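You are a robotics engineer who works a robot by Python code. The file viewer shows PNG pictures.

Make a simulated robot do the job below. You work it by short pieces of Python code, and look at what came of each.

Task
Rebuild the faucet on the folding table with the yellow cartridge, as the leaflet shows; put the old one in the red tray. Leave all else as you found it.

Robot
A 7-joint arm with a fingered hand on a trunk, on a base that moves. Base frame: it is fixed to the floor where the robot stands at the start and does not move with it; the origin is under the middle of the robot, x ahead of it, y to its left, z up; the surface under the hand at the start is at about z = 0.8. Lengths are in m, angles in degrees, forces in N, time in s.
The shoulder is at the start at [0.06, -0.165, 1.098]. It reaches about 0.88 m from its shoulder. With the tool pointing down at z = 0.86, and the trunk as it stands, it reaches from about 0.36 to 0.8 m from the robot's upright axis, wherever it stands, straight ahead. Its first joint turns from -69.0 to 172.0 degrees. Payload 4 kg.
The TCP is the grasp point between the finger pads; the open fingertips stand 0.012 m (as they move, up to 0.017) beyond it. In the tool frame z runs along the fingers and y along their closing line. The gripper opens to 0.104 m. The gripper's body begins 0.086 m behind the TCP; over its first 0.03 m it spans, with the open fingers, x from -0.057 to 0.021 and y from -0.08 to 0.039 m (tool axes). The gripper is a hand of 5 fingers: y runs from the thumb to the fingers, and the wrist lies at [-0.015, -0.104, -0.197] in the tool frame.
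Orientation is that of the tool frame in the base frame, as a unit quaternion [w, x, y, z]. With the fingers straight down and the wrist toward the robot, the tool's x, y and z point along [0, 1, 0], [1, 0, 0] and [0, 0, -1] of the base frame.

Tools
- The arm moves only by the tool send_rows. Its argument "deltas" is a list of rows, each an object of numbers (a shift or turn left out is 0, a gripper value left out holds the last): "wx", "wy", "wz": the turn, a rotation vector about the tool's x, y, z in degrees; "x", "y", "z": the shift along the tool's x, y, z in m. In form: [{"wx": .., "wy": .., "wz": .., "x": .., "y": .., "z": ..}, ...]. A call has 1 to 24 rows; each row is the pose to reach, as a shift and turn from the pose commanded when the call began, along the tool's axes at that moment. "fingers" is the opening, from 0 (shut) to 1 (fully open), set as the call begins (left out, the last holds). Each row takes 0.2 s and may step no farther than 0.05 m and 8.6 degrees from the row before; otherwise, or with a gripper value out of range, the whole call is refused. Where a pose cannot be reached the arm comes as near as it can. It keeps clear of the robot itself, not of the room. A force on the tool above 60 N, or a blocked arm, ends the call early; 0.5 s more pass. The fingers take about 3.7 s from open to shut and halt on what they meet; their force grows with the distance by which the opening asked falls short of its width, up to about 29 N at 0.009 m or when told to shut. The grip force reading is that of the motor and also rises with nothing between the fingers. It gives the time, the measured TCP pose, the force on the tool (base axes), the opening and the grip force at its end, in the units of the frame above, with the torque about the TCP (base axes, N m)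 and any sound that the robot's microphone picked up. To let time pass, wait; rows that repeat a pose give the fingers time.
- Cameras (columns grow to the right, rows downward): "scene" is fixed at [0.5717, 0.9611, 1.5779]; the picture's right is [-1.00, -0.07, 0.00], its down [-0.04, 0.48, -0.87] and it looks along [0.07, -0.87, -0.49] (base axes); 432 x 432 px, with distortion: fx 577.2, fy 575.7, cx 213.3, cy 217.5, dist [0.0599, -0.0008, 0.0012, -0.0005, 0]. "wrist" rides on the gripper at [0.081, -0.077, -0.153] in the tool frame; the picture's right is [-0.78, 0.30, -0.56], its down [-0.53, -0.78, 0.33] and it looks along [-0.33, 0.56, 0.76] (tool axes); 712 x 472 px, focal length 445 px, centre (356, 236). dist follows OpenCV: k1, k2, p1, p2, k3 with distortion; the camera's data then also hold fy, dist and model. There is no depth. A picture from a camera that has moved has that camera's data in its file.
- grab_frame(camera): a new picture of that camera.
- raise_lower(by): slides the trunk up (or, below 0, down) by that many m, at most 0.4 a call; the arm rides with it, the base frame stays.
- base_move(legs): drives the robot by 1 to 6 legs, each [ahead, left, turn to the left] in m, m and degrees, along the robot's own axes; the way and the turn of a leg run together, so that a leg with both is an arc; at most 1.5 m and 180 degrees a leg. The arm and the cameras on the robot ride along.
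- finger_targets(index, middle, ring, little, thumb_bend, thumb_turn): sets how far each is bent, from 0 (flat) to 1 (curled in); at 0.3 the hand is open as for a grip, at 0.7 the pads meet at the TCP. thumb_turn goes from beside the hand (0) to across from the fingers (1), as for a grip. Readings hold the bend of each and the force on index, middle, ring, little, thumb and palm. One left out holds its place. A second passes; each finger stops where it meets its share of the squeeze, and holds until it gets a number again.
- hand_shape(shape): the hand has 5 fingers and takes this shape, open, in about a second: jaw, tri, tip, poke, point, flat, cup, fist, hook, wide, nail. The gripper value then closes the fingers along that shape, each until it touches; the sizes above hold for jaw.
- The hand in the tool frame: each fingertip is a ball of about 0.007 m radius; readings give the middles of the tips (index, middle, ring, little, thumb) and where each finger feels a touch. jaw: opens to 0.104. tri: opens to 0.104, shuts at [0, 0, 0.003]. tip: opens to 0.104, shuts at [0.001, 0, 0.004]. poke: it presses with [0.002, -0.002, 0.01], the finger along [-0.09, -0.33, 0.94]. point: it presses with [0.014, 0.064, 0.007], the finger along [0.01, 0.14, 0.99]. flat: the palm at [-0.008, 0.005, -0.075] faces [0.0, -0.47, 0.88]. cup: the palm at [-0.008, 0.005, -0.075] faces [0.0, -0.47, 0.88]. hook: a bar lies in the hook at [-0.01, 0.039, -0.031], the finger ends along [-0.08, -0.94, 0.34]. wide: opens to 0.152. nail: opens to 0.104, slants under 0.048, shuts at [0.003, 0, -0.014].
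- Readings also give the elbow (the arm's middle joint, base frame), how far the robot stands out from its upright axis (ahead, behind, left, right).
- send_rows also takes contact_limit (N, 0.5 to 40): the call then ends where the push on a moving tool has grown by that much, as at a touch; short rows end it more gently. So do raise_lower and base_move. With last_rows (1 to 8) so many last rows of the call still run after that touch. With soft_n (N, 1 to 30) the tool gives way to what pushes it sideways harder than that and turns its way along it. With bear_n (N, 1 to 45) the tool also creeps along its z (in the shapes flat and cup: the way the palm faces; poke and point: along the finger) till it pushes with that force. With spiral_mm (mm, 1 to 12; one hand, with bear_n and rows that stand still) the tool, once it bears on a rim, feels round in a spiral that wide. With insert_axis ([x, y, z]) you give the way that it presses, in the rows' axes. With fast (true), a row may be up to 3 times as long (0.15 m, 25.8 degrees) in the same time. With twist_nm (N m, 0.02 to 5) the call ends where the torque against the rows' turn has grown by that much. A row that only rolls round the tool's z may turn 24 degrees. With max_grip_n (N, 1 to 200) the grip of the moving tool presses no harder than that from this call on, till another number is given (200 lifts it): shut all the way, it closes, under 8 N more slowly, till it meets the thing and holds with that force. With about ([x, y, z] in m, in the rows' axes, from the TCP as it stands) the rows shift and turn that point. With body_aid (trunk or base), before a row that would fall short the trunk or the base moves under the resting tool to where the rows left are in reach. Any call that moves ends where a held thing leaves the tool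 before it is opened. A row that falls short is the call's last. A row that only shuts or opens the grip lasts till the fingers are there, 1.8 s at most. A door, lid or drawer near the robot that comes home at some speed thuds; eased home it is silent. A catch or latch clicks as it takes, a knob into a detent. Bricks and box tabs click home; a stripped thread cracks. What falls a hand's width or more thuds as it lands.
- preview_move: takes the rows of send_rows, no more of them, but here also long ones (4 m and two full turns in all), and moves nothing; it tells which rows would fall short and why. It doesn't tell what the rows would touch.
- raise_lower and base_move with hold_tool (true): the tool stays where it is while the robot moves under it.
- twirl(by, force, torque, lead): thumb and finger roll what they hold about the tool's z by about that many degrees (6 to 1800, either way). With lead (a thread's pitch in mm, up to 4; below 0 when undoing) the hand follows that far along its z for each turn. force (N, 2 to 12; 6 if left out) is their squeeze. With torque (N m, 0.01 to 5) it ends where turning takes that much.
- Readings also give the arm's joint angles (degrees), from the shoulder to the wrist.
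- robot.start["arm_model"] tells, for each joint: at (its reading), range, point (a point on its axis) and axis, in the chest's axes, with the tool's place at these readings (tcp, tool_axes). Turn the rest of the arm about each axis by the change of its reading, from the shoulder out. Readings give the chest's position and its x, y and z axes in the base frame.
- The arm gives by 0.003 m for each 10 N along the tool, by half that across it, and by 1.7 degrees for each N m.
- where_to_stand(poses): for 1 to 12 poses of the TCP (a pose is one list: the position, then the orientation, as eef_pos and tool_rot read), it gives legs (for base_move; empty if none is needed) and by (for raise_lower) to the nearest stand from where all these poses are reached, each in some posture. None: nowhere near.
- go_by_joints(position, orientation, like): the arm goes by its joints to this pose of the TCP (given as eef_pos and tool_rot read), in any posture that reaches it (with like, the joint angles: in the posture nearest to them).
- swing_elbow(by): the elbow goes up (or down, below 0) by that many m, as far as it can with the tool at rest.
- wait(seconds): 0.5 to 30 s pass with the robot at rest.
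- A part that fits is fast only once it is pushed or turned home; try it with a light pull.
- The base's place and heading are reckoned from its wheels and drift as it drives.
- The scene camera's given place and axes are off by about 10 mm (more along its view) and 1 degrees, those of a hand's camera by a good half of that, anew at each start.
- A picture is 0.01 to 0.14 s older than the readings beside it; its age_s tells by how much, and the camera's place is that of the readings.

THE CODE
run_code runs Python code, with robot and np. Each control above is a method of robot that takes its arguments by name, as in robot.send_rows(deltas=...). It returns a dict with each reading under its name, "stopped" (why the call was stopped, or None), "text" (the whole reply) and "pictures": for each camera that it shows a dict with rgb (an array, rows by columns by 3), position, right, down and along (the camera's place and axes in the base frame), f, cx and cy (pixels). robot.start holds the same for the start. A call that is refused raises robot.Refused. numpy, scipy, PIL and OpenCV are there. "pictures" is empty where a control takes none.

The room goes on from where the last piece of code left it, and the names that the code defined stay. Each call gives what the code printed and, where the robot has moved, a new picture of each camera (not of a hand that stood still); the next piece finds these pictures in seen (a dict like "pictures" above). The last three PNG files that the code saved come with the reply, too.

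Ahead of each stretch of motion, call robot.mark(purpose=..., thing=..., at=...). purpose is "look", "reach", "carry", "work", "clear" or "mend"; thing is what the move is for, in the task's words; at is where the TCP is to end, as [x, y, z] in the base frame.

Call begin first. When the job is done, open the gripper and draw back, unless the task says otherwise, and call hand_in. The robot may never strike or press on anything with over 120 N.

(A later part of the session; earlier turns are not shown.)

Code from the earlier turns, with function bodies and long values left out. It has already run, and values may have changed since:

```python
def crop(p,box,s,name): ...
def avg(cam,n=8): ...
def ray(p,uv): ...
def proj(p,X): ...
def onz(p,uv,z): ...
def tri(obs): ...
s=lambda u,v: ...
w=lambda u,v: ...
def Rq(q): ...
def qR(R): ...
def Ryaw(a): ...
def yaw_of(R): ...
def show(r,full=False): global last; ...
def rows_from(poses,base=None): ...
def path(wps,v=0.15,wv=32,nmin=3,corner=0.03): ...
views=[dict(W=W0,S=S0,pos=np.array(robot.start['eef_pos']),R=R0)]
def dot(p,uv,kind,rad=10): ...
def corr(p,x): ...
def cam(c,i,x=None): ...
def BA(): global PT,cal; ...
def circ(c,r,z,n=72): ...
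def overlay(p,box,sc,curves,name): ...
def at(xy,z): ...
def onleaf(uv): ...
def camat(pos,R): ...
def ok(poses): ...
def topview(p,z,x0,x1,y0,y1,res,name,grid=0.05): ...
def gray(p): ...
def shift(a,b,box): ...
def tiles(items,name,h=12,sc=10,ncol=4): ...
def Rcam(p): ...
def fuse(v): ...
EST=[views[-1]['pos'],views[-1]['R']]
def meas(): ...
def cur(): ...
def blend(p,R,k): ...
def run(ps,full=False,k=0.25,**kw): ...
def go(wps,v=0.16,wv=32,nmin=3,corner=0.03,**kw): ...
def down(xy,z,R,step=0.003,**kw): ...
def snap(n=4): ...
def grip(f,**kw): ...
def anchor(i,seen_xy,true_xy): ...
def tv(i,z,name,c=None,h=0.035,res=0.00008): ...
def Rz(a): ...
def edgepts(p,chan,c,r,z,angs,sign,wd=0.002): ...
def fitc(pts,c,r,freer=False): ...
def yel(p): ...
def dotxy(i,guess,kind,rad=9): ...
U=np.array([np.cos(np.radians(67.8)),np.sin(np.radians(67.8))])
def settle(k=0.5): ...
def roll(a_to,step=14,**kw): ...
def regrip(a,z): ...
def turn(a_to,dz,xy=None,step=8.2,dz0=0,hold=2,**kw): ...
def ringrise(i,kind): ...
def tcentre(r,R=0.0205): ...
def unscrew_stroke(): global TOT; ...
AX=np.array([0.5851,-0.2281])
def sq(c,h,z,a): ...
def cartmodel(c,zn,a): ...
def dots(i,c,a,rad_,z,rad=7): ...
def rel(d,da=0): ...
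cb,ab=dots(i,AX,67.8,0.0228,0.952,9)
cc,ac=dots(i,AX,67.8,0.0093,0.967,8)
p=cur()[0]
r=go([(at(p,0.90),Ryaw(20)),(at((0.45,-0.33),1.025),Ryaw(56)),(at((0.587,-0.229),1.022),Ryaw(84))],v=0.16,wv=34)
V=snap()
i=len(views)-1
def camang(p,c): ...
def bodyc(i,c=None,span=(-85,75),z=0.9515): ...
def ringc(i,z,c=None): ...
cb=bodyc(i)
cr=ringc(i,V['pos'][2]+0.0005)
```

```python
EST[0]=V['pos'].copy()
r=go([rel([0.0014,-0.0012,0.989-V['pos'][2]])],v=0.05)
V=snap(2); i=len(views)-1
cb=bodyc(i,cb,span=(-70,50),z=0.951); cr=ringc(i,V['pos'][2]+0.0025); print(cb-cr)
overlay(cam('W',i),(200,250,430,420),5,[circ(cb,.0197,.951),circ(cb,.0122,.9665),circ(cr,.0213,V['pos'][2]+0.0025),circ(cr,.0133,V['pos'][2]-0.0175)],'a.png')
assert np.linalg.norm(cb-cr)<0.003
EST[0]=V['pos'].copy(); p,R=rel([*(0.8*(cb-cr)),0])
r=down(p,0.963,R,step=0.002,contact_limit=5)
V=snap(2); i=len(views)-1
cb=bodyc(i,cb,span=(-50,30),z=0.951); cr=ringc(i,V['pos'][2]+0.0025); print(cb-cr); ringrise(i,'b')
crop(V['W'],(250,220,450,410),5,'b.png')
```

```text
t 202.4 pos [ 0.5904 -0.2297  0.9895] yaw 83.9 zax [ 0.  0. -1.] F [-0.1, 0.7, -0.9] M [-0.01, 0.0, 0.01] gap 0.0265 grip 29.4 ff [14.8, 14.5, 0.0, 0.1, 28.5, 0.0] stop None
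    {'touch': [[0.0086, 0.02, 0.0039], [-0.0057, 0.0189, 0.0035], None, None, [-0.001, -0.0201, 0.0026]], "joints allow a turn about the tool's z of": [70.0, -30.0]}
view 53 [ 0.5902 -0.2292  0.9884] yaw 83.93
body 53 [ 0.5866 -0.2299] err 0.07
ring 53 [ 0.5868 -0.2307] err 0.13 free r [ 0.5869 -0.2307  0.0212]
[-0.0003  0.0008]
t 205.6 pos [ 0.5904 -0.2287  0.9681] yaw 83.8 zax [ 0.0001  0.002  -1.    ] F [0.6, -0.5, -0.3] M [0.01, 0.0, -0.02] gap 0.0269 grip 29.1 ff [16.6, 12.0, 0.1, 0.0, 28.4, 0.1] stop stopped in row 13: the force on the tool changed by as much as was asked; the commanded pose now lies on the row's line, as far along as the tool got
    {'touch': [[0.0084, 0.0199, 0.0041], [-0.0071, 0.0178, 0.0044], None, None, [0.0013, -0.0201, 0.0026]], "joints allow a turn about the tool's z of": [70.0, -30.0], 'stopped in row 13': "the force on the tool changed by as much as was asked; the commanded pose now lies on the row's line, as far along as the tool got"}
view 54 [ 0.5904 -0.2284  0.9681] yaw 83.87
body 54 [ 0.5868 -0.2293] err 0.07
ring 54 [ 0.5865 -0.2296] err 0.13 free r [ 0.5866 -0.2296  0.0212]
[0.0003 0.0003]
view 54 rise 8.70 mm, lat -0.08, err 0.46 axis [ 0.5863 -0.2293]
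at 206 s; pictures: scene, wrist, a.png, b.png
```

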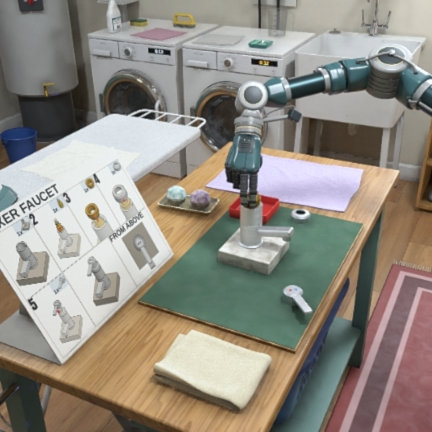

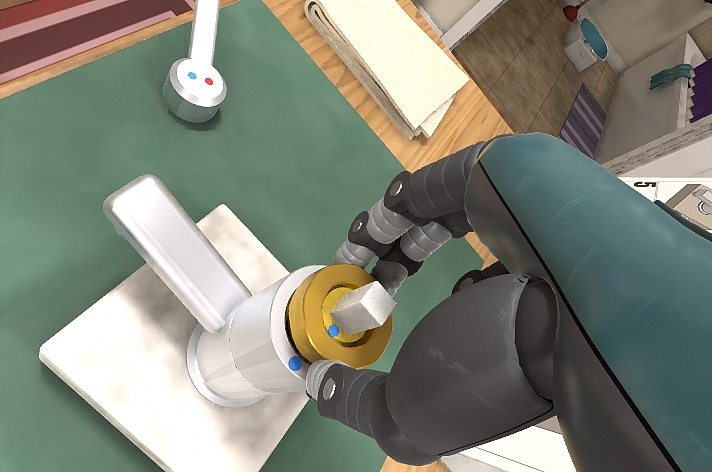

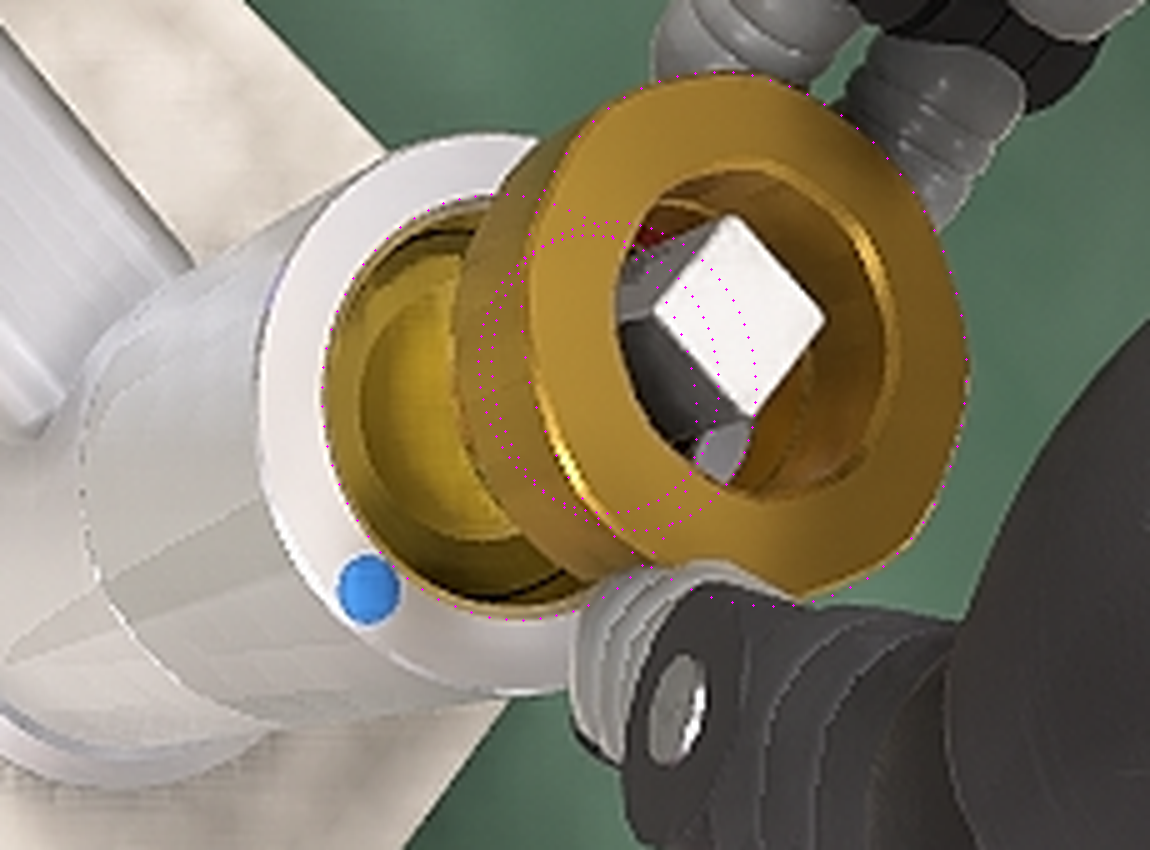

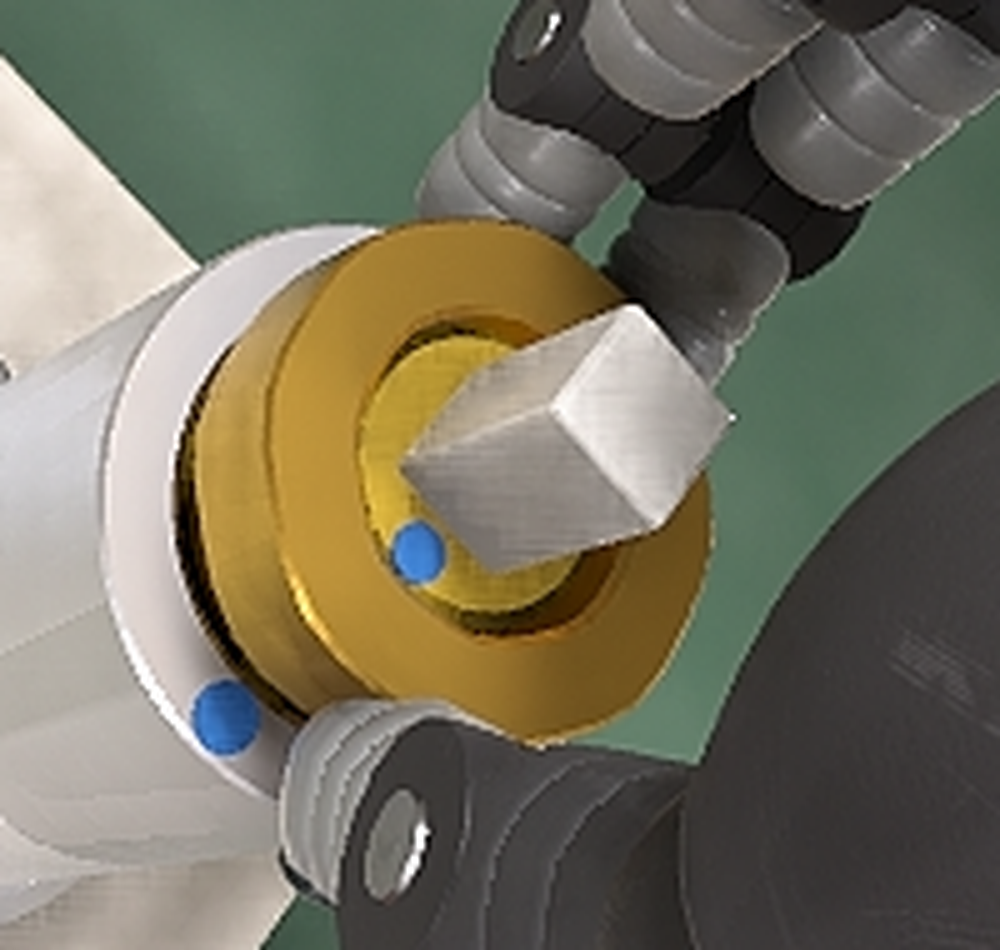

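```python
def rise2(i,zg):
    p=cam('W',i); cb=bodyouter(i); cr=ringc(i,zg,cb); vd=cb-p['position'][:2]; tn=np.linalg.norm(vd)/(p['position'][2]-zg); vd/=np.linalg.norm(vd)
    z=zg+np.dot(cr-cb,vd)/tn; print('   ring top %.4f lat %.2f'%(z,1000*np.cross(vd,cr-cb))); return z,cb
def bodyouter(i,z=0.951):
    p=cam('W',i); kind='b' if yaw_of(views[i]['R'])>50 else 'r'; sg=1 if kind=='r' else -1
    return dotxy(i,at(views[i]['pos'][:2]+sg*U*0.0227,z+0.0005),kind,11)[0]-sg*U*0.0227
U=np.array([np.cos(np.radians(67.1)),np.sin(np.radians(67.1))])
import warnings; warnings.filterwarnings('ignore')
def rise2(i,zg):
    p=cam('W',i); cb=bodyouter(i); cr=ringc(i,zg,cb); vd=cb-p['position'][:2]; tn=np.linalg.norm(vd)/(p['position'][2]-zg); vd/=np.linalg.norm(vd); d=cr-cb
    z=zg+np.dot(d,vd)/tn; print('   ring top %.4f lat %.2f'%(z,1000*(vd[0]*d[1]-vd[1]*d[0])),'axis',cb); return z,cb
for j,zg in((16,.964),(17,.964),(19,.964),(20,.964),(24,.965),(22,.965),(27,.967),(30,.969),(54,.970)): rise2(j,zg)
robot.mark(purpose='work',thing='brass ring of the faucet',at=[0.586,-0.228,0.963])
IN=0
def screw(ct,a_to=-52,tq=0.35,push=4,step=8.2):
    global IN
    p,R=cur(); a0=yaw_of(meas()[1])
    xy=(p+R.apply(ct)-Ryaw(a_to).apply(ct))[:2]+np.array([0,0.001])*(a0-a_to)/136
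    kw=dict(bear_n=push) if push else {}
    r=turn(a_to,0 if push else -0.002*(a0-a_to)/360,xy=xy,twist_nm=tq,step=step,**kw); IN+=a0-yaw_of(meas()[1]); print('IN',IN); return r
r=screw(np.array([0.0033,-0.0008,0]))
V=snap(2); i=len(views)-1; rise2(i,0.969)
crop(V['W'],(250,220,450,410),5,'b.png')
```

```text
ring 16 [ 0.5867 -0.2278] err 0.22 free r [ 0.5871 -0.2282  0.021 ]
   ring top 0.9648 lat -0.31 axis [ 0.5864 -0.2272]
ring 17 [ 0.5848 -0.2274] err 0.21 free r [ 0.5853 -0.2277  0.0209]
   ring top 0.9640 lat -0.34 axis [ 0.5851 -0.2271]
ring 19 [ 0.5861 -0.2255] err 0.21 free r [ 0.5861 -0.2257  0.0212]
   ring top 0.9644 lat -0.04 axis [ 0.5861 -0.2251]
ring 20 [ 0.585  -0.2255] err 0.21 free r [ 0.585 -0.226  0.021]
   ring top 0.9645 lat 0.09 axis [ 0.5849 -0.2251]
ring 24 [ 0.5864 -0.2257] err 0.22 free r [ 0.5863 -0.2263  0.0209]
   ring top 0.9652 lat 0.17 axis [ 0.5863 -0.2255]
ring 22 [ 0.586  -0.2302] err 0.23 free r [ 0.5864 -0.2299  0.021 ]
   ring top 0.9646 lat 0.53 axis [ 0.5865 -0.2304]
ring 27 [ 0.5867 -0.2301] err 0.22 free r [ 0.5868 -0.23    0.0212]
   ring top 0.9673 lat 0.28 axis [ 0.5867 -0.2304]
ring 30 [ 0.5863 -0.2302] err 0.17 free r [ 0.5864 -0.2301  0.0213]
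   ring top 0.9700 lat 0.02 axis [ 0.5858 -0.2306]
ring 54 [ 0.5869 -0.2294] err 0.16 free r [ 0.5869 -0.2294  0.0213]
   ring top 0.9707 lat 0.03 axis [ 0.5865 -0.2297]
t 209.7 pos [ 0.5835 -0.2307  0.966 ] yaw -51.9 zax [ 0.0025  0.0051 -1.    ] F [-0.3, -0.5, 3.5] M [-0.03, -0.01, -0.01] gap 0.0289 grip 29.7 ff [16.8, 13.6, 0.0, 0.0, 29.1, 0.0] stop None
    {'mean force': [0.26, 0.41, 2.67], 'touch': [[0.0083, 0.0199, 0.0045], [-0.0053, 0.0185, 0.0046], None, None, [0.002, -0.0198, 0.003]], "joints allow a turn about the tool's z of": [40.0, -170.0]}
IN 135.74535697714597
view 55 [ 0.5835 -0.23    0.9663] yaw -51.92
ring 55 [ 0.5859 -0.2261] err 0.14 free r [ 0.5858 -0.2263  0.0212]
   ring top 0.9696 lat -0.13 axis [ 0.5861 -0.2257]
at 210 s; pictures: scene, wrist, b.png
```

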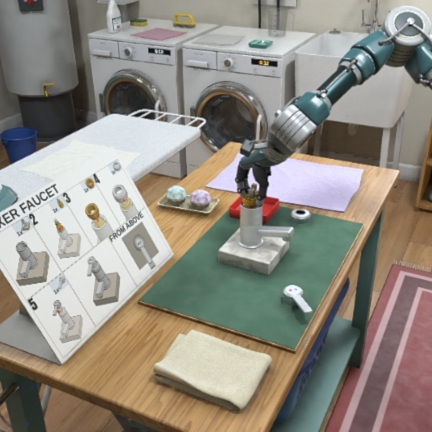

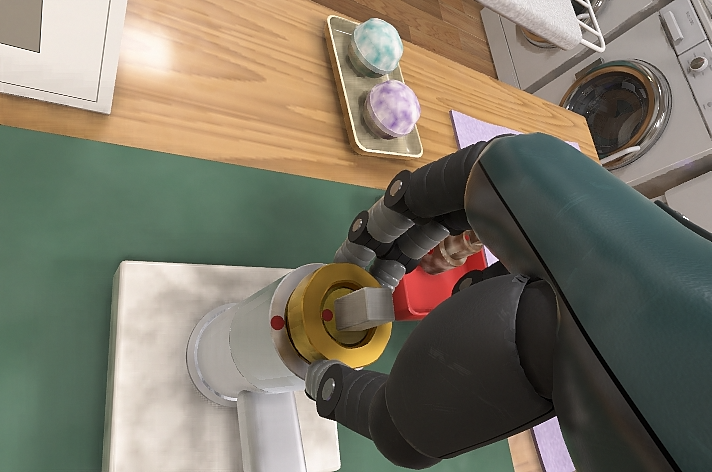

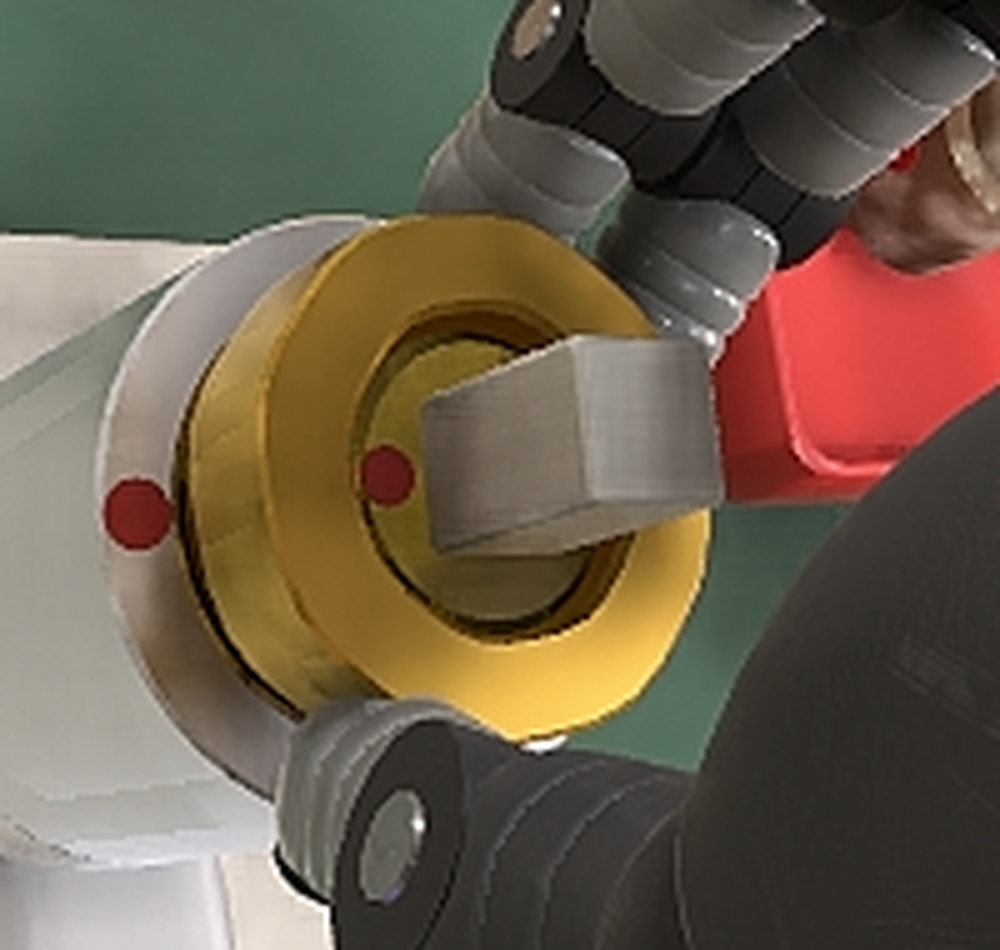

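```python
AXT=np.array([0.5866,-0.228]); ZT=0.9696
def screw_stroke(tq=0.35,a_from=84,step=8.2,push=3):
    global ZT
    r=grip(0.54); blend(meas()[0],cur()[1],0.8)
    r=turn(a_from,max(ZT-0.002,0.9637)-cur()[0][2],xy=AXT+[-0.0007,0],hold=0,step=8.4)
    r=grip(0.0); V=snap(1); i=len(views)-1; blend(V['pos'],cur()[1],1.0)
    z,cb=rise2(i,ZT); ct=V['R'].inv().apply(at(cb,V['pos'][2])-V['pos'])+[-0.0003,0.0018,0]; ct[2]=0; print('ct',ct,tcentre(r))
    assert np.linalg.norm(ct)<0.005
    r=screw(ct,tq=tq,push=push,step=step)
    V=snap(2); ZT,_=rise2(len(views)-1,ZT-0.0007); return r
for _ in range(3):
    z0=ZT; r=screw_stroke()
    if r['stopped'] or 'heard' in r or ZT>z0-0.0002: break
crop(views[-1]['W'],(250,220,450,410),5,'b.png')
```

```text
t 211.8 pos [ 0.5835 -0.2309  0.9656] yaw -51.8 zax [-0.0013  0.0038 -1.    ] F [0.3, 0.3, 0.8] M [0.02, -0.02, 0.01] gap 0.056 grip 0.1 ff [0.0, 0.1, 0.1, 0.0, 0.1, 0.0] stop None
    {'mean force': [0.31, 0.17, 0.13], "joints allow a turn about the tool's z of": [40.0, -170.0]}
t 215.8 pos [ 0.5848 -0.228   0.9673] yaw 84.3 zax [-0.0037  0.0062 -1.    ] F [0.6, 0.6, 0.1] M [0.0, -0.01, 0.01] gap 0.0562 grip 0.1 ff [0.0, 0.1, 0.0, 0.1, 0.1, 0.0] stop None
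    {"joints allow a turn about the tool's z of": [170.0, -30.0]}
t 217.5 pos [ 0.5844 -0.2276  0.967 ] yaw 84.0 zax [-0.0078  0.0044 -1.    ] F [-1.0, -0.3, 0.7] M [-0.04, 0.0, -0.01] gap 0.0289 grip 29.0 ff [13.1, 13.8, 0.1, 0.0, 26.8, 0.0] stop None
    {'mean force': [-0.08, 0.52, 0.29], 'touch': [[0.0085, 0.018, 0.0042], [-0.0086, 0.0189, 0.0049], None, None, [-0.0006, -0.0211, 0.0029]], "joints allow a turn about the tool's z of": [170.0, -30.0]}
view 56 [ 0.5851 -0.2272  0.9667] yaw 84.09
ring 56 [ 0.586  -0.2297] err 0.19 free r [ 0.5861 -0.2296  0.0212]
   ring top 0.9705 lat -0.40 axis [ 0.5852 -0.2297]
ct [-0.0007 -0.0007  0.    ] [-0.0007 -0.0004  0.    ]
t 221.7 pos [ 0.588  -0.2272  0.9655] yaw -52.1 zax [ 0.0006 -0.0019 -1.    ] F [1.6, 1.5, 3.1] M [0.01, -0.01, 0.07] gap 0.0289 grip 29.4 ff [14.5, 14.9, 0.0, 0.1, 28.4, 0.0] stop None
    {'mean force': [1.71, 1.73, 3.19], 'touch': [[0.0073, 0.0179, 0.0043], [-0.0082, 0.0193, 0.0045], None, None, [0.0004, -0.0212, 0.0023]], "joints allow a turn about the tool's z of": [30.0, -170.0]}
IN 271.8646322648682
view 57 [ 0.5874 -0.2274  0.9653] yaw -52.02
ring 57 [ 0.5852 -0.2261] err 0.18 free r [ 0.585  -0.2266  0.0209]
   ring top 0.9686 lat -0.08 axis [ 0.5852 -0.2263]
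t 223.4 pos [ 0.5867 -0.2283  0.9639] yaw -51.8 zax [-0.0038 -0.0013 -1.    ] F [-0.2, -0.6, 0.1] M [-0.01, -0.01, -0.01] gap 0.0569 grip 0.1 ff [0.1, 0.0, 0.1, 0.0, 0.0, 0.0] stop None
    {'mean force': [0.69, 0.47, 0.96], "joints allow a turn about the tool's z of": [30.0, -170.0]}
t 227.6 pos [ 0.5851 -0.2291  0.9656] yaw 83.9 zax [ 0.0001  0.002  -1.    ] F [0.9, 0.0, -0.8] M [0.01, 0.03, 0.03] gap 0.0567 grip 0.0 ff [0.0, 0.0, 0.0, 0.0, 0.1, 0.0] stop None
    {"joints allow a turn about the tool's z of": [170.0, -30.0]}
t 229.3 pos [ 0.5849 -0.2288  0.9654] yaw 84.0 zax [ 0.  0. -1.] F [-1.3, 1.7, 0.3] M [0.02, -0.02, 0.04] gap 0.0309 grip 26.0 ff [11.8, 11.9, 0.0, 0.0, 22.6, 0.0] stop None
    {'mean force': [-0.28, 0.98, 0.07], 'touch': [[0.0058, 0.019, 0.0036], [-0.0077, 0.0203, 0.004], None, None, [0.0, -0.0201, 0.0026]], "joints allow a turn about the tool's z of": [170.0, -30.0]}
view 58 [ 0.5853 -0.2282  0.966 ] yaw 84.08
ring 58 [ 0.5864 -0.23  ] err 0.17 free r [ 0.5864 -0.23    0.0213]
   ring top 0.9694 lat -0.31 axis [ 0.5858 -0.2301]
ct [-0.001  -0.0001  0.    ] [-0.0016  0.0003  0.    ]
t 233.5 pos [ 0.5887 -0.2271  0.9644] yaw -52.1 zax [-0.0006 -0.0044 -1.    ] F [0.9, 0.9, 3.4] M [0.02, 0.0, 0.02] gap 0.0298 grip 28.9 ff [12.9, 14.1, 0.0, 0.0, 27.7, 0.0] stop None
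    {'mean force': [0.71, 0.6, 3.18], 'touch': [[0.0076, 0.0174, 0.0033], [-0.0075, 0.0203, 0.0036], None, None, [-0.0007, -0.0196, 0.002]], "joints allow a turn about the tool's z of": [30.0, -170.0]}
IN 407.9844962613695
view 59 [ 0.5876 -0.2275  0.9633] yaw -52.06
ring 59 [ 0.5856 -0.2258] err 0.19 free r [ 0.5854 -0.2264  0.0209]
   ring top 0.9672 lat -0.06 axis [ 0.5856 -0.2263]
t 235.2 pos [ 0.5879 -0.2264  0.9633] yaw -51.8 zax [-0.005  -0.0039 -1.    ] F [0.0, 0.6, 0.3] M [0.04, 0.02, 0.0] gap 0.0563 grip 0.1 ff [0.0, 0.0, 0.0, 0.1, 0.1, 0.1] stop None
    {'mean force': [0.34, 0.06, 1.38], "joints allow a turn about the tool's z of": [30.0, -170.0]}
t 239.2 pos [ 0.585  -0.2288  0.9652] yaw 84.2 zax [-0.0018  0.0041 -1.    ] F [0.5, 0.5, 0.1] M [0.0, 0.0, 0.01] gap 0.0563 grip 0.0 ff [0.1, 0.0, 0.0, 0.0, 0.1, 0.0] stop None
    {"joints allow a turn about the tool's z of": [170.0, -30.0]}
t 240.9 pos [ 0.5845 -0.2285  0.965 ] yaw 84.0 zax [-0.0019  0.0021 -1.    ] F [-1.5, 0.7, 0.6] M [-0.07, 0.0, 0.01] gap 0.0326 grip 20.4 ff [9.5, 10.1, 0.0, 0.1, 19.0, 0.0] stop None
    {'mean force': [-0.27, 0.41, 0.1], 'touch': [[0.0076, 0.0183, 0.0039], [-0.009, 0.0185, 0.0032], None, None, [-0.0004, -0.0217, 0.0026]], "joints allow a turn about the tool's z of": [170.0, -30.0]}
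view 60 [ 0.585  -0.2278  0.9648] yaw 84.09
ring 60 [ 0.5868 -0.23  ] err 0.16 free r [ 0.587  -0.23    0.0212]
   ring top 0.9692 lat -0.87 axis [ 0.5851 -0.2302]
ct [-0.0006 -0.0006  0.    ] [-0.0008 -0.0008  0.    ]
t 245.1 pos [ 0.5891 -0.2277  0.9654] yaw -52.1 zax [ 0.0063  0.0001 -1.    ] F [2.6, 1.5, 3.5] M [-0.02, 0.03, 0.07] gap 0.0292 grip 29.0 ff [13.9, 14.1, 0.0, 0.0, 28.1, 0.0] stop None
    {'mean force': [1.88, 2.06, 4.15], 'touch': [[0.0091, 0.0181, 0.0038], [-0.0076, 0.0182, 0.0038], None, None, [0.0007, -0.02, 0.0028]], "joints allow a turn about the tool's z of": [30.0, -170.0]}
IN 544.1050852298848
view 61 [ 0.5883 -0.2282  0.9652] yaw -52.06
ring 61 [ 0.5866 -0.2284] err 0.16 free r [ 0.5866 -0.2282  0.0214]
   ring top 0.9679 lat -0.17 axis [ 0.5869 -0.2274]
at 245 s; pictures: scene, wrist, b.png
```

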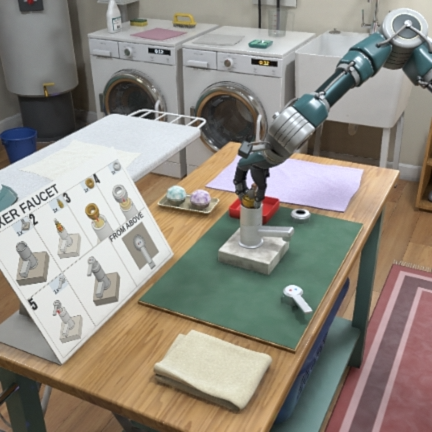

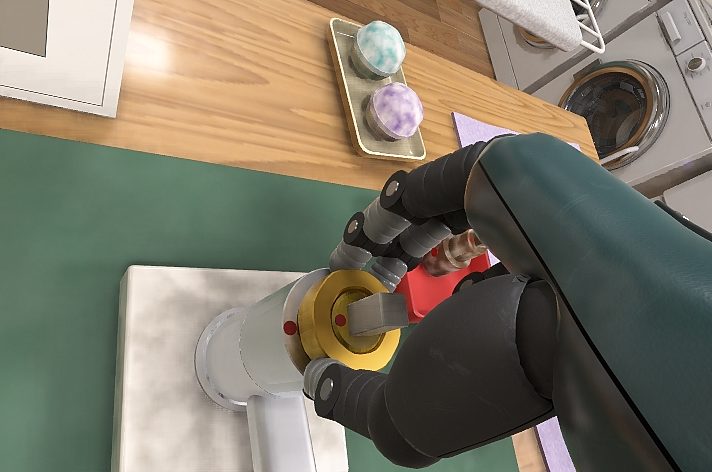

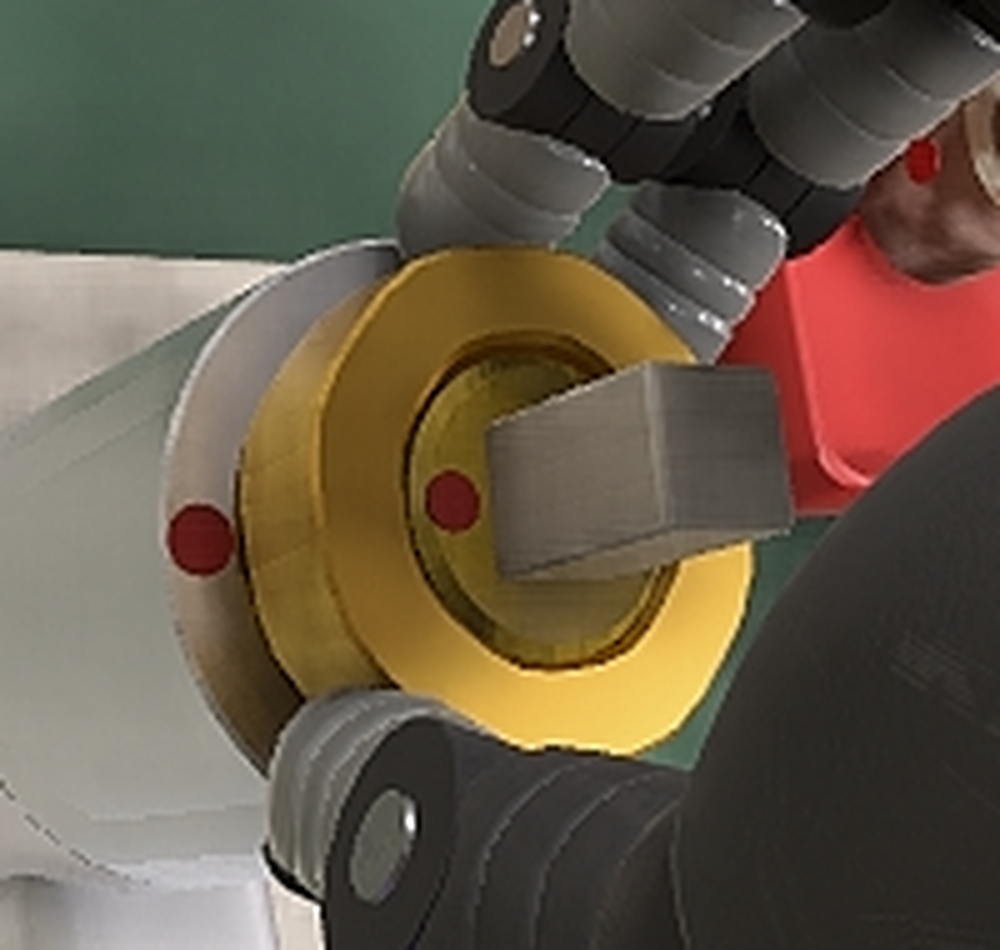

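```python
for _ in range(3):
    ZT=0.9706-0.002*IN/360; r=screw_stroke()
    if r['stopped'] or 'heard' in r: break
crop(views[-1]['W'],(250,220,450,410),5,'b.png')
```

```text
t 247.7 pos [ 0.5891 -0.2277  0.9657] yaw -52.1 zax [ 0.0057  0.0019 -1.    ] F [-0.6, -0.4, -0.1] M [0.01, -0.01, 0.05] gap 0.0563 grip 0.1 ff [0.1, 0.1, 0.1, 0.1, 0.1, 0.0] stop None
    {'mean force': [0.69, 0.46, 0.07], "joints allow a turn about the tool's z of": [30.0, -170.0]}
t 251.9 pos [ 0.583  -0.2281  0.9628] yaw 84.3 zax [-0.0021 -0.0019 -1.    ] F [-0.3, 0.0, 0.2] M [0.0, 0.01, -0.02] gap 0.0563 grip 0.1 ff [0.0, 0.1, 0.0, 0.0, 0.0, 0.0] stop None
    {"joints allow a turn about the tool's z of": [170.0, -30.0]}
t 253.8 pos [ 0.5816 -0.2277  0.9632] yaw 84.2 zax [-0.0019  0.0021 -1.    ] F [-2.6, 0.5, 1.8] M [0.26, -0.02, 0.05] gap 0.0283 grip 28.9 ff [13.6, 15.0, 0.1, 0.0, 28.2, 0.0] stop None
    {'mean force': [-0.43, 0.64, 0.8], 'touch': [[0.0057, 0.0172, 0.0051], [-0.0056, 0.024, 0.0119], None, None, [-0.0009, -0.0215, 0.0041]], "joints allow a turn about the tool's z of": [170.0, -30.0]}
view 62 [ 0.5826 -0.2277  0.9637] yaw 84.18
ring 62 [ 0.5851 -0.2305] err 0.63 free r [ 0.586  -0.2295  0.0201]
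   ring top 0.9681 lat -1.02 axis [ 0.5842 -0.23  ]
ct [-0.0021 -0.0003  0.    ] [0. 0. 0.]
t 258.1 pos [ 0.5901 -0.2268  0.9634] yaw -51.6 zax [ 0.0102 -0.0049 -0.9999] F [5.6, 1.6, 3.1] M [-0.09, -0.2, 0.13] gap 0.0269 grip 29.5 ff [24.6, 18.9, 0.0, 0.1, 26.5, 0.0] stop None
    {'mean force': [6.37, 0.65, 2.56], 'touch': [[0.007, 0.0182, 0.007], [-0.0105, 0.0202, 0.0049], None, None, [-0.0004, -0.0216, 0.0031]], "joints allow a turn about the tool's z of": [30.0, -170.0]}
IN 679.832839472315
view 63 [ 0.5899 -0.2262  0.963 ] yaw -51.54
ring 63 [ 0.5852 -0.2265] err 0.31 free r [ 0.5858 -0.2275  0.0202]
   ring top 0.9662 lat -0.30 axis [ 0.5854 -0.227 ]
t 260.2 pos [ 0.5901 -0.2268  0.9637] yaw -51.5 zax [ 0.0051 -0.0025 -1.    ] F [0.3, -0.3, -0.2] M [0.0, 0.04, -0.02] gap 0.0569 grip 0.0 ff [0.1, 0.0, 0.1, 0.0, 0.1, 0.0] stop None
    {'mean force': [0.47, 0.05, -0.31], "joints allow a turn about the tool's z of": [30.0, -160.0]}
t 264.2 pos [ 0.5832 -0.2267  0.9618] yaw 83.9 zax [-0.0041 -0.0018 -1.    ] F [0.4, -0.1, 0.7] M [-0.03, 0.0, -0.01] gap 0.0569 grip 0.1 ff [0.1, 0.0, 0.0, 0.0, 0.1, 0.1] stop None
    {"joints allow a turn about the tool's z of": [170.0, -30.0]}
t 265.9 pos [ 0.5834 -0.2264  0.9619] yaw 83.8 zax [-0.0037  0.0062 -1.    ] F [-1.7, -0.4, 1.9] M [0.19, -0.06, -0.06] gap 0.0301 grip 28.5 ff [10.9, 14.5, 0.1, 0.0, 24.7, 0.1] stop None
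    {'mean force': [-0.54, 0.49, 0.88], 'touch': [[0.006, 0.0195, 0.0078], [-0.0047, 0.0241, 0.0122], None, None, [0.0002, -0.0203, 0.0029]], "joints allow a turn about the tool's z of": [170.0, -30.0]}
view 64 [ 0.5831 -0.2265  0.9621] yaw 83.81
Traceback (most recent call last):
  File "code57", line 8, in screw_stroke
    z,cb=rise2(i,ZT); ct=V['R'].inv().apply(at(cb,V['pos'][2])-V['pos'])+[-0.0003,0.0018,0]; ct[2]=0; print('ct',ct,tcentre(r))
         ~~~~~^^^^^^
  File "code56", line 11, in rise2
    p=cam('W',i); cb=bodyouter(i); cr=ringc(i,zg,cb); vd=cb-p['position'][:2]; tn=np.linalg.norm(vd)/(p['position'][2]-zg); vd/=np.linalg.norm(vd); d=cr-cb
                     ~~~~~~~~~^^^
  File "code56", line 7, in bodyouter
    return dotxy(i,at(views[i]['pos'][:2]+sg*U*0.0227,z+0.0005),kind,11)[0]-sg*U*0.0227
           ~~~~~^^^^^^^^^^^^^^^^^^^^^^^^^^^^^^^^^^^^^^^^^^^^^^^^^^^^^^^^
  File "code29", line 19, in dotxy
    u,v=int(uv[0]),int(uv[1]); m=m0[v-rad:v+rad+1,u-rad:u+rad+1]
        ~~~^^^^^^^
ValueError: cannot convert float NaN to integer
at 266 s; pictures: scene, wrist
```

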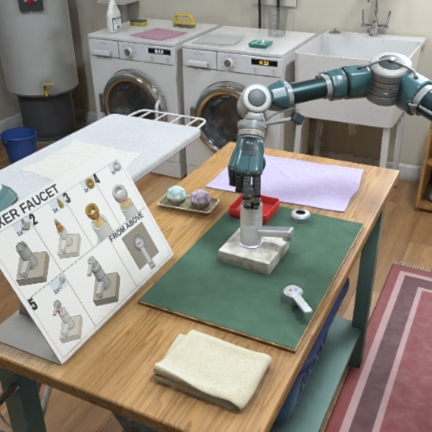

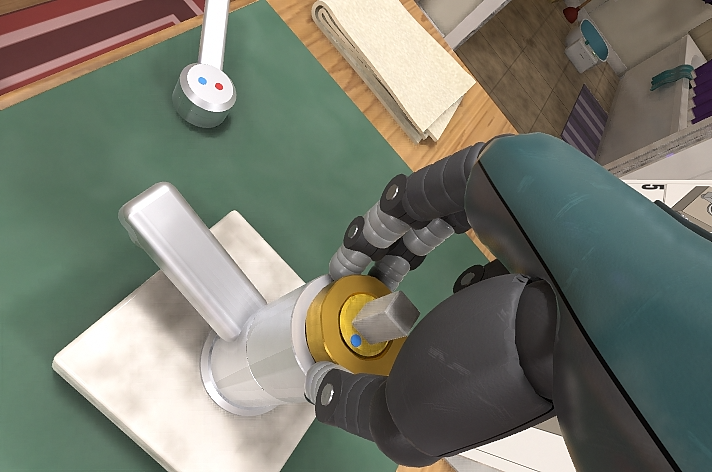

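```python
def recentre(z,a):
    blend(meas()[0],cur()[1],1.0); return go([(at(AXT,z),Ryaw(a))],nmin=2,v=0.05)
def grip_and_screw(tq=0.35,step=8.2,a_to=-52):
    global ZT
    r=grip(0.0); V=snap(1); i=len(views)-1; blend(V['pos'],cur()[1],1.0)
    assert all(t is None or t[2]<0.008 for t in r['touch']),'on rim'
    try:
        z,cb=rise2(i,ZT); ct=V['R'].inv().apply(at(cb,V['pos'][2])-V['pos'])+[-0.0003,0.0018,0]; ct[2]=0
    except Exception: ct=tcentre(r)
    print('ct',ct,tcentre(r)); ct=ct+[0.0005,0,0]
    assert np.linalg.norm(ct)<0.005
    r=screw(ct,a_to=a_to,tq=tq,push=0,step=step)
    V=snap(2); rise2(len(views)-1,ZT-0.0007); return r
r=grip(0.46); r=recentre(0.9652,84)
ZT=0.9706-0.002*IN/360
r=grip_and_screw()
crop(views[-1]['W'],(250,220,450,410),5,'b.png')
print(shift(views[0]['S'],views[-1]['S'],(214,236,252,272)))
```

```text
t 267.4 pos [ 0.5821 -0.2273  0.9611] yaw 83.9 zax [-0.0039  0.0022 -1.    ] F [-0.1, -0.1, 0.3] M [0.01, 0.0, 0.0] gap 0.0477 grip 0.0 ff [0.0, 0.1, 0.0, 0.1, 0.0, 0.0] stop None
    {'mean force': [-0.76, -0.1, 1.02], "joints allow a turn about the tool's z of": [170.0, -30.0]}
t 268.3 pos [ 0.5884 -0.2287  0.9661] yaw 83.9 zax [-0.0039  0.0022 -1.    ] F [0.6, 0.4, 1.1] M [0.01, 0.0, 0.0] gap 0.0479 grip 0.1 ff [0.0, 0.0, 0.0, 0.1, 0.0, 0.0] stop None
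    {"joints allow a turn about the tool's z of": [170.0, -30.0]}
t 269.6 pos [ 0.5882 -0.2286  0.9652] yaw 83.8 zax [-0.0079  0.0024 -1.    ] F [0.6, 0.0, -0.3] M [0.0, 0.04, 0.02] gap 0.0297 grip 29.5 ff [14.6, 12.5, 0.0, 0.0, 27.3, 0.1] stop None
    {'mean force': [0.19, 0.45, -0.08], 'touch': [[0.0076, 0.0185, 0.0035], [-0.0088, 0.0183, 0.0042], None, None, [0.0003, -0.021, 0.0033]], "joints allow a turn about the tool's z of": [170.0, -30.0]}
view 65 [ 0.5883 -0.2281  0.9653] yaw 83.88
ring 65 [ 0.5864 -0.23  ] err 0.16 free r [ 0.5866 -0.2299  0.0211]
   ring top 0.9669 lat 0.03 axis [ 0.5864 -0.2301]
ct [ 0.0013 -0.0003  0.    ] [-0.0003 -0.0004  0.    ]
t 273.8 pos [ 0.5853 -0.2304  0.9642] yaw -52.2 zax [-0.0025  0.0012 -1.    ] F [0.1, -3.8, 0.2] M [-0.03, -0.07, -0.04] gap 0.0275 grip 28.7 ff [15.6, 15.4, 0.0, 0.0, 26.4, 0.0] stop None
    {'mean force': [0.44, -4.15, 0.17], 'touch': [[0.0074, 0.0199, 0.0037], [-0.0073, 0.0183, 0.0041], None, None, [0.0003, -0.0201, 0.0028]], "joints allow a turn about the tool's z of": [30.0, -170.0]}
IN 815.8323291844009
view 66 [ 0.5848 -0.2301  0.9644] yaw -52.15
ring 66 [ 0.5858 -0.2264] err 0.25 free r [ 0.5857 -0.2271  0.0208]
   ring top 0.9655 lat -0.19 axis [ 0.5859 -0.2269]
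(array([-0.2165, -0.0438]), 0.9926)
at 274 s; pictures: scene, wrist, b.png
```

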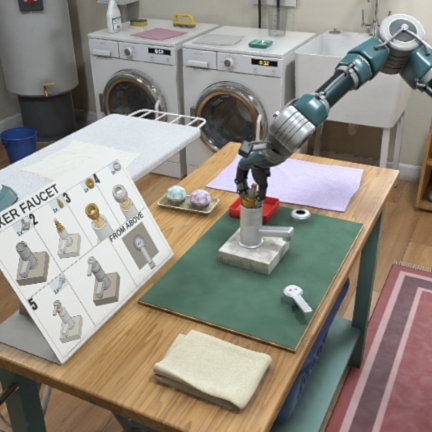

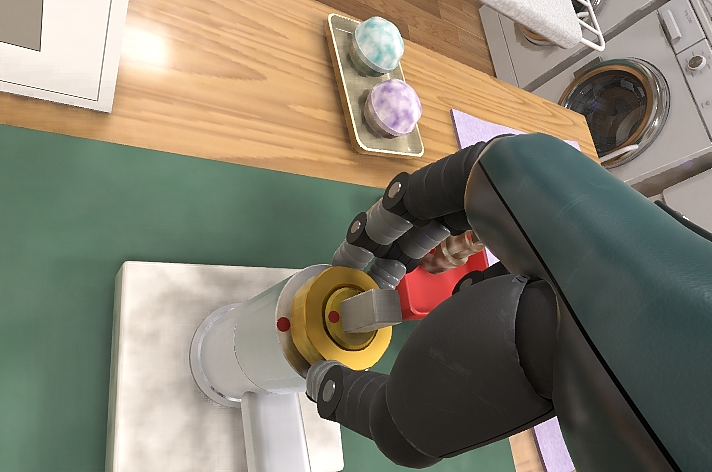

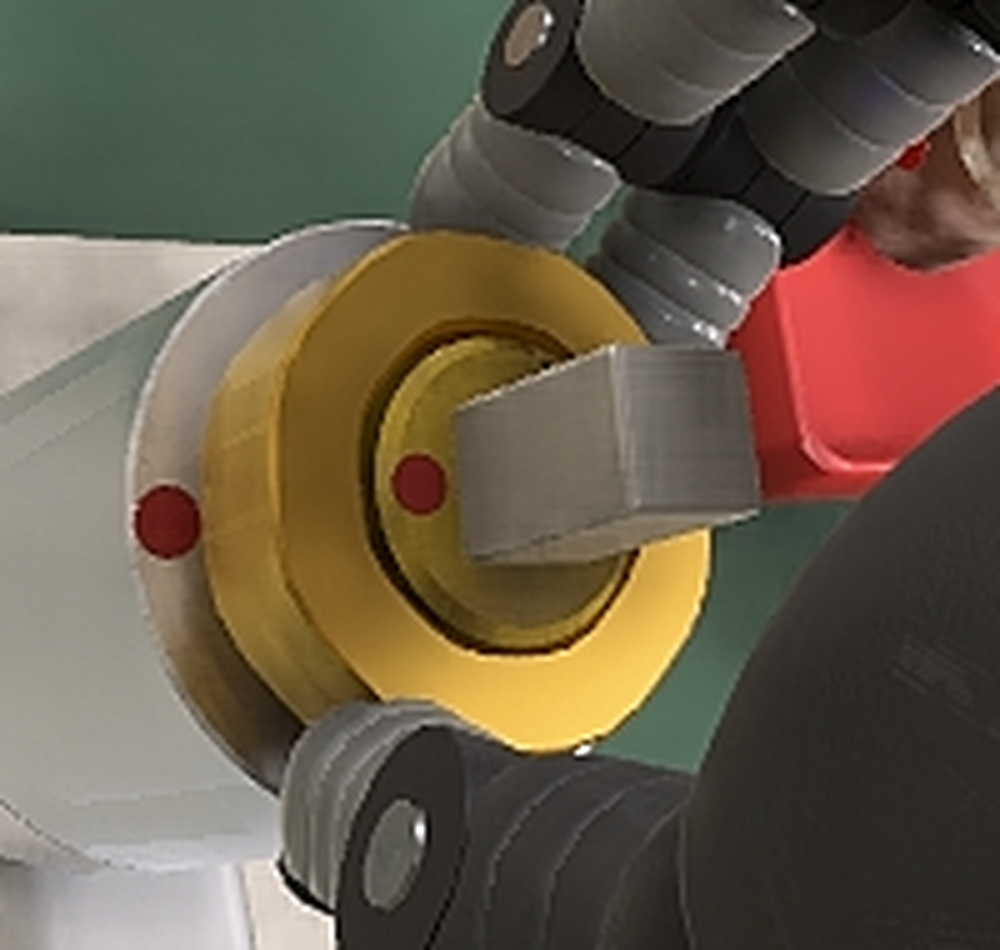

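```python
def back(a_from=84,z=0.9646):
    r=grip(0.54); blend(meas()[0],cur()[1],0.8)
    r=turn(a_from,z+0.0007-cur()[0][2],xy=AXT+[0.0012,0],hold=0,step=8.4)
    pm=meas()[0]
    if not(0.9637<pm[2]<0.9662) or np.linalg.norm(pm[:2]-AXT)>0.003:
        blend(pm,cur()[1],0.7); r=go([(at(AXT,z),Ryaw(a_from))],nmin=2,v=0.05,fingers=0.48)
back(); ZT=0.9706-0.002*IN/360
r=grip_and_screw(step=7.2)
crop(views[-1]['W'],(250,220,450,410),5,'b.png')
```

```text
t 275.5 pos [ 0.585  -0.229   0.9663] yaw -51.8 zax [-0.007   0.0018 -1.    ] F [0.2, 0.2, 0.4] M [-0.02, 0.0, 0.01] gap 0.0567 grip 0.0 ff [0.0, 0.1, 0.1, 0.0, 0.0, 0.1] stop None
    {'mean force': [0.15, -1.37, -1.01], "joints allow a turn about the tool's z of": [30.0, -170.0]}
t 279.5 pos [ 0.5867 -0.2277  0.9654] yaw 84.2 zax [-0.0038  0.0042 -1.    ] F [0.1, -0.7, 0.3] M [0.03, 0.01, 0.01] gap 0.0568 grip 0.1 ff [0.0, 0.0, 0.0, 0.1, 0.1, 0.0] stop None
    {"joints allow a turn about the tool's z of": [170.0, -30.0]}
t 281.2 pos [ 0.5877 -0.2274  0.9663] yaw 83.9 zax [-0.0059  0.0023 -1.    ] F [-0.5, -1.6, 0.3] M [-0.04, 0.01, -0.04] gap 0.0292 grip 28.7 ff [13.2, 13.0, 0.0, 0.1, 26.9, 0.1] stop None
    {'mean force': [-0.18, -0.48, 0.16], 'touch': [[0.0072, 0.0175, 0.004], [-0.0072, 0.0199, 0.0034], None, None, [0.0001, -0.0211, 0.0026]], "joints allow a turn about the tool's z of": [170.0, -30.0]}
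view 67 [ 0.5878 -0.2274  0.966 ] yaw 83.91
ring 67 [ 0.587  -0.2296] err 0.18 free r [ 0.587  -0.2296  0.0213]
   ring top 0.9667 lat 0.12 axis [ 0.5867 -0.23  ]
ct [ 0.0006 -0.0009  0.    ] [-0.0016 -0.0005  0.    ]
t 285.8 pos [ 0.5866 -0.2296  0.9651] yaw -52.1 zax [-0.0012 -0.0025 -1.    ] F [-0.9, -3.4, -0.6] M [0.02, 0.03, 0.01] gap 0.0288 grip 28.8 ff [16.7, 15.8, 0.0, 0.0, 26.9, 0.0] stop None
    {'mean force': [-0.1, -2.35, 0.17], 'touch': [[0.0082, 0.0189, 0.0041], [-0.0075, 0.0193, 0.0039], None, None, [0.0011, -0.0207, 0.002]], "joints allow a turn about the tool's z of": [30.0, -170.0]}
IN 951.8377056665586
view 68 [ 0.5861 -0.2287  0.9642] yaw -52.03
ring 68 [ 0.5856 -0.2257] err 0.26 free r [ 0.5854 -0.2261  0.0209]
   ring top 0.9650 lat -0.09 axis [ 0.5856 -0.226 ]
at 286 s; pictures: scene, wrist, b.png
```

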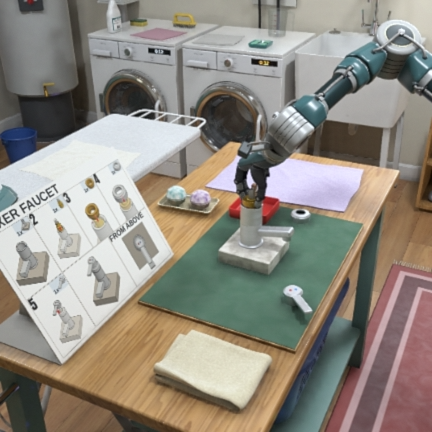

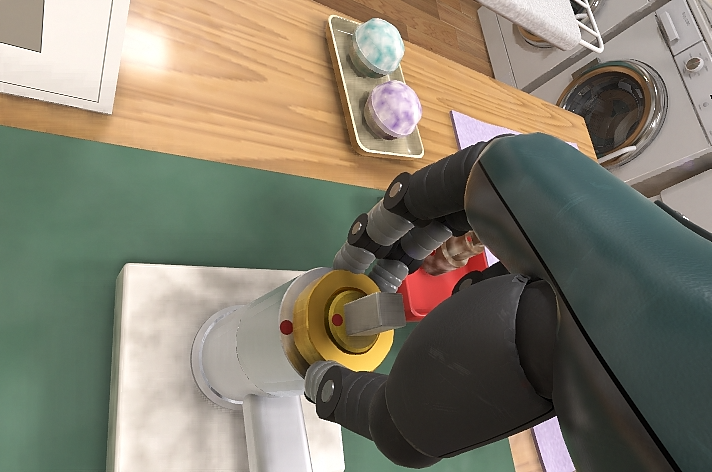

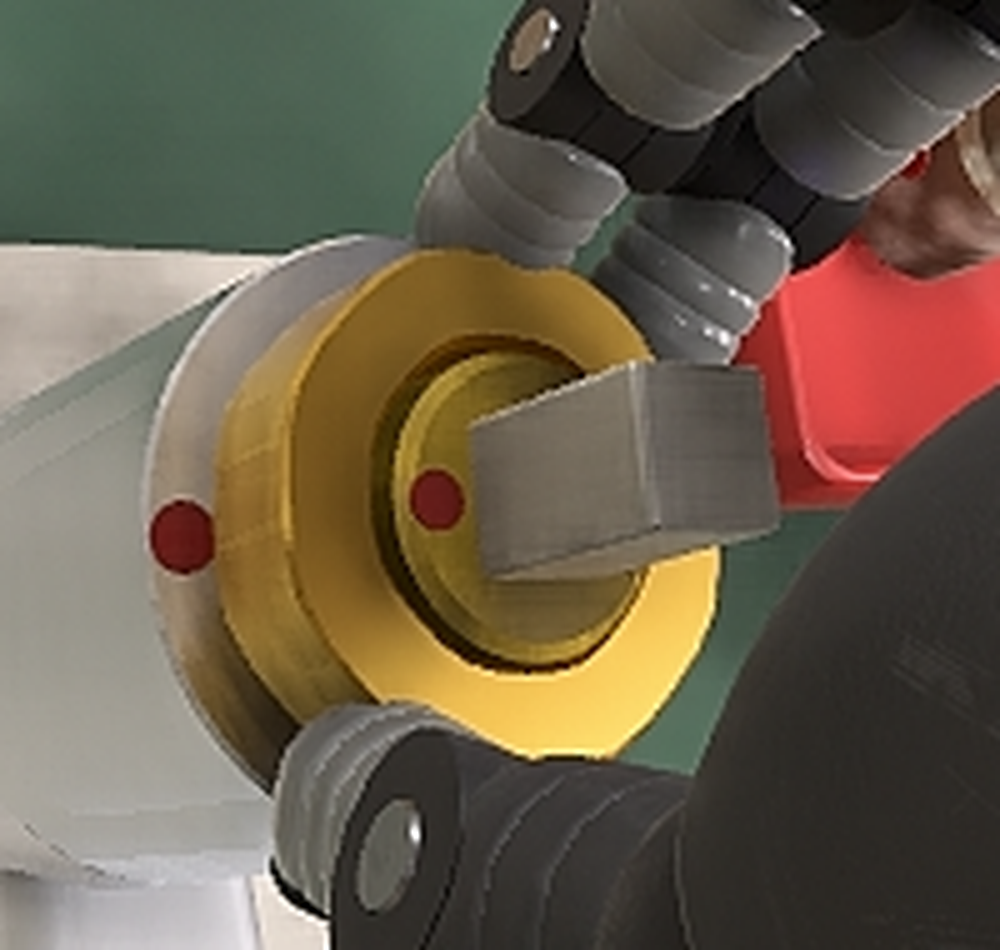

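```python
back(86,0.9641); ZT=0.9706-0.002*IN/360
r=grip_and_screw(step=7.0,a_to=-56)
print(r['text'][-300:])
crop(views[-1]['W'],(250,220,450,410),5,'b.png'); _=tv(len(views)-1,0.9644,'a.png')
```

```text
t 287.5 pos [ 0.5864 -0.2285  0.9651] yaw -51.9 zax [-0.0038 -0.0013 -1.    ] F [0.2, 0.4, -0.4] M [0.01, -0.01, 0.01] gap 0.0558 grip 0.1 ff [0.0, 0.0, 0.0, 0.0, 0.0, 0.0] stop None
    {'mean force': [0.03, -0.88, 0.17], "joints allow a turn about the tool's z of": [30.0, -170.0]}
t 291.6 pos [ 0.5871 -0.2271  0.9635] yaw 86.0 zax [-0.002   0.0001 -1.    ] F [0.2, -0.2, 0.1] M [-0.01, 0.05, -0.01] gap 0.0554 grip 0.1 ff [0.0, 0.0, 0.0, 0.1, 0.0, 0.0] stop None
    {"joints allow a turn about the tool's z of": [170.0, -30.0]}
t 292.6 pos [ 0.5855 -0.2286  0.9638] yaw 85.8 zax [-0.0039  0.0021 -1.    ] F [-0.9, 0.6, 0.1] M [-0.02, 0.02, 0.04] gap 0.0506 grip 0.2 ff [0.0, 0.1, 0.0, 0.0, 0.1, 0.1] stop None
    {"joints allow a turn about the tool's z of": [170.0, -30.0]}
t 294.1 pos [ 0.5863 -0.2283  0.9626] yaw 86.0 zax [-0.0019  0.0021 -1.    ] F [-0.1, -0.2, 0.8] M [-0.05, -0.03, 0.05] gap 0.0306 grip 28.3 ff [12.7, 12.4, 0.0, 0.1, 26.9, 0.0] stop None
    {'mean force': [-0.02, 0.13, 0.21], 'touch': [[0.008, 0.0201, 0.0034], [-0.0075, 0.0192, 0.0028], None, None, [-0.0001, -0.0199, 0.003]], "joints allow a turn about the tool's z of": [170.0, -30.0]}
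view 69 [ 0.5868 -0.2281  0.9634] yaw 85.93
ring 69 [ 0.5862 -0.2302] err 0.20 free r [ 0.5865 -0.23    0.021 ]
   ring top 0.9651 lat 0.16 axis [ 0.5864 -0.2302]
ct [-0.0001 -0.0003  0.    ] [0.0008 0.0006 0.    ]
t 299.3 pos [ 0.5884 -0.2276  0.9638] yaw -49.0 zax [ 0.0091 -0.0073 -0.9999] F [0.0, 0.9, 0.5] M [-0.01, -0.03, 0.47] gap 0.0286 grip 28.7 ff [16.8, 14.4, 0.0, 0.0, 30.4, 0.1] stop stopped in row 22: the torque grew by the amount asked; the commanded pose is now the measured one
    {'touch': [[0.0067, 0.0191, 0.004], [-0.0082, 0.0193, 0.0046], None, None, [-0.002, -0.0208, 0.003]], "joints allow a turn about the tool's z of": [30.0, -170.0], 'stopped in row 22': 'the torque grew by the amount asked; the commanded pose is now the measured one'}
IN 1086.8606162605831
view 70 [ 0.5872 -0.2276  0.9636] yaw -49.03
ring 70 [ 0.5854 -0.2259] err 0.32 free r [ 0.5852 -0.2266  0.0208]
   ring top 0.9642 lat -0.19 axis [ 0.5856 -0.2262]
, y, heading: [0.002, 0.0034, -0.0]
stands out: [0.634, 0.24, 0.24, 0.443]
chest position: [0.0027, -0.0021, 1.1047]
chest axes: [[1.0, -0.0003, -0.0029], [0.0003, 1.0, 0.0025], [0.0029, -0.0025, 1.0]]
stopped in row 22: the torque grew by the amount asked; the commanded pose is now the measured one
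at 299 s; pictures: scene, wrist, b.png, a.png
```

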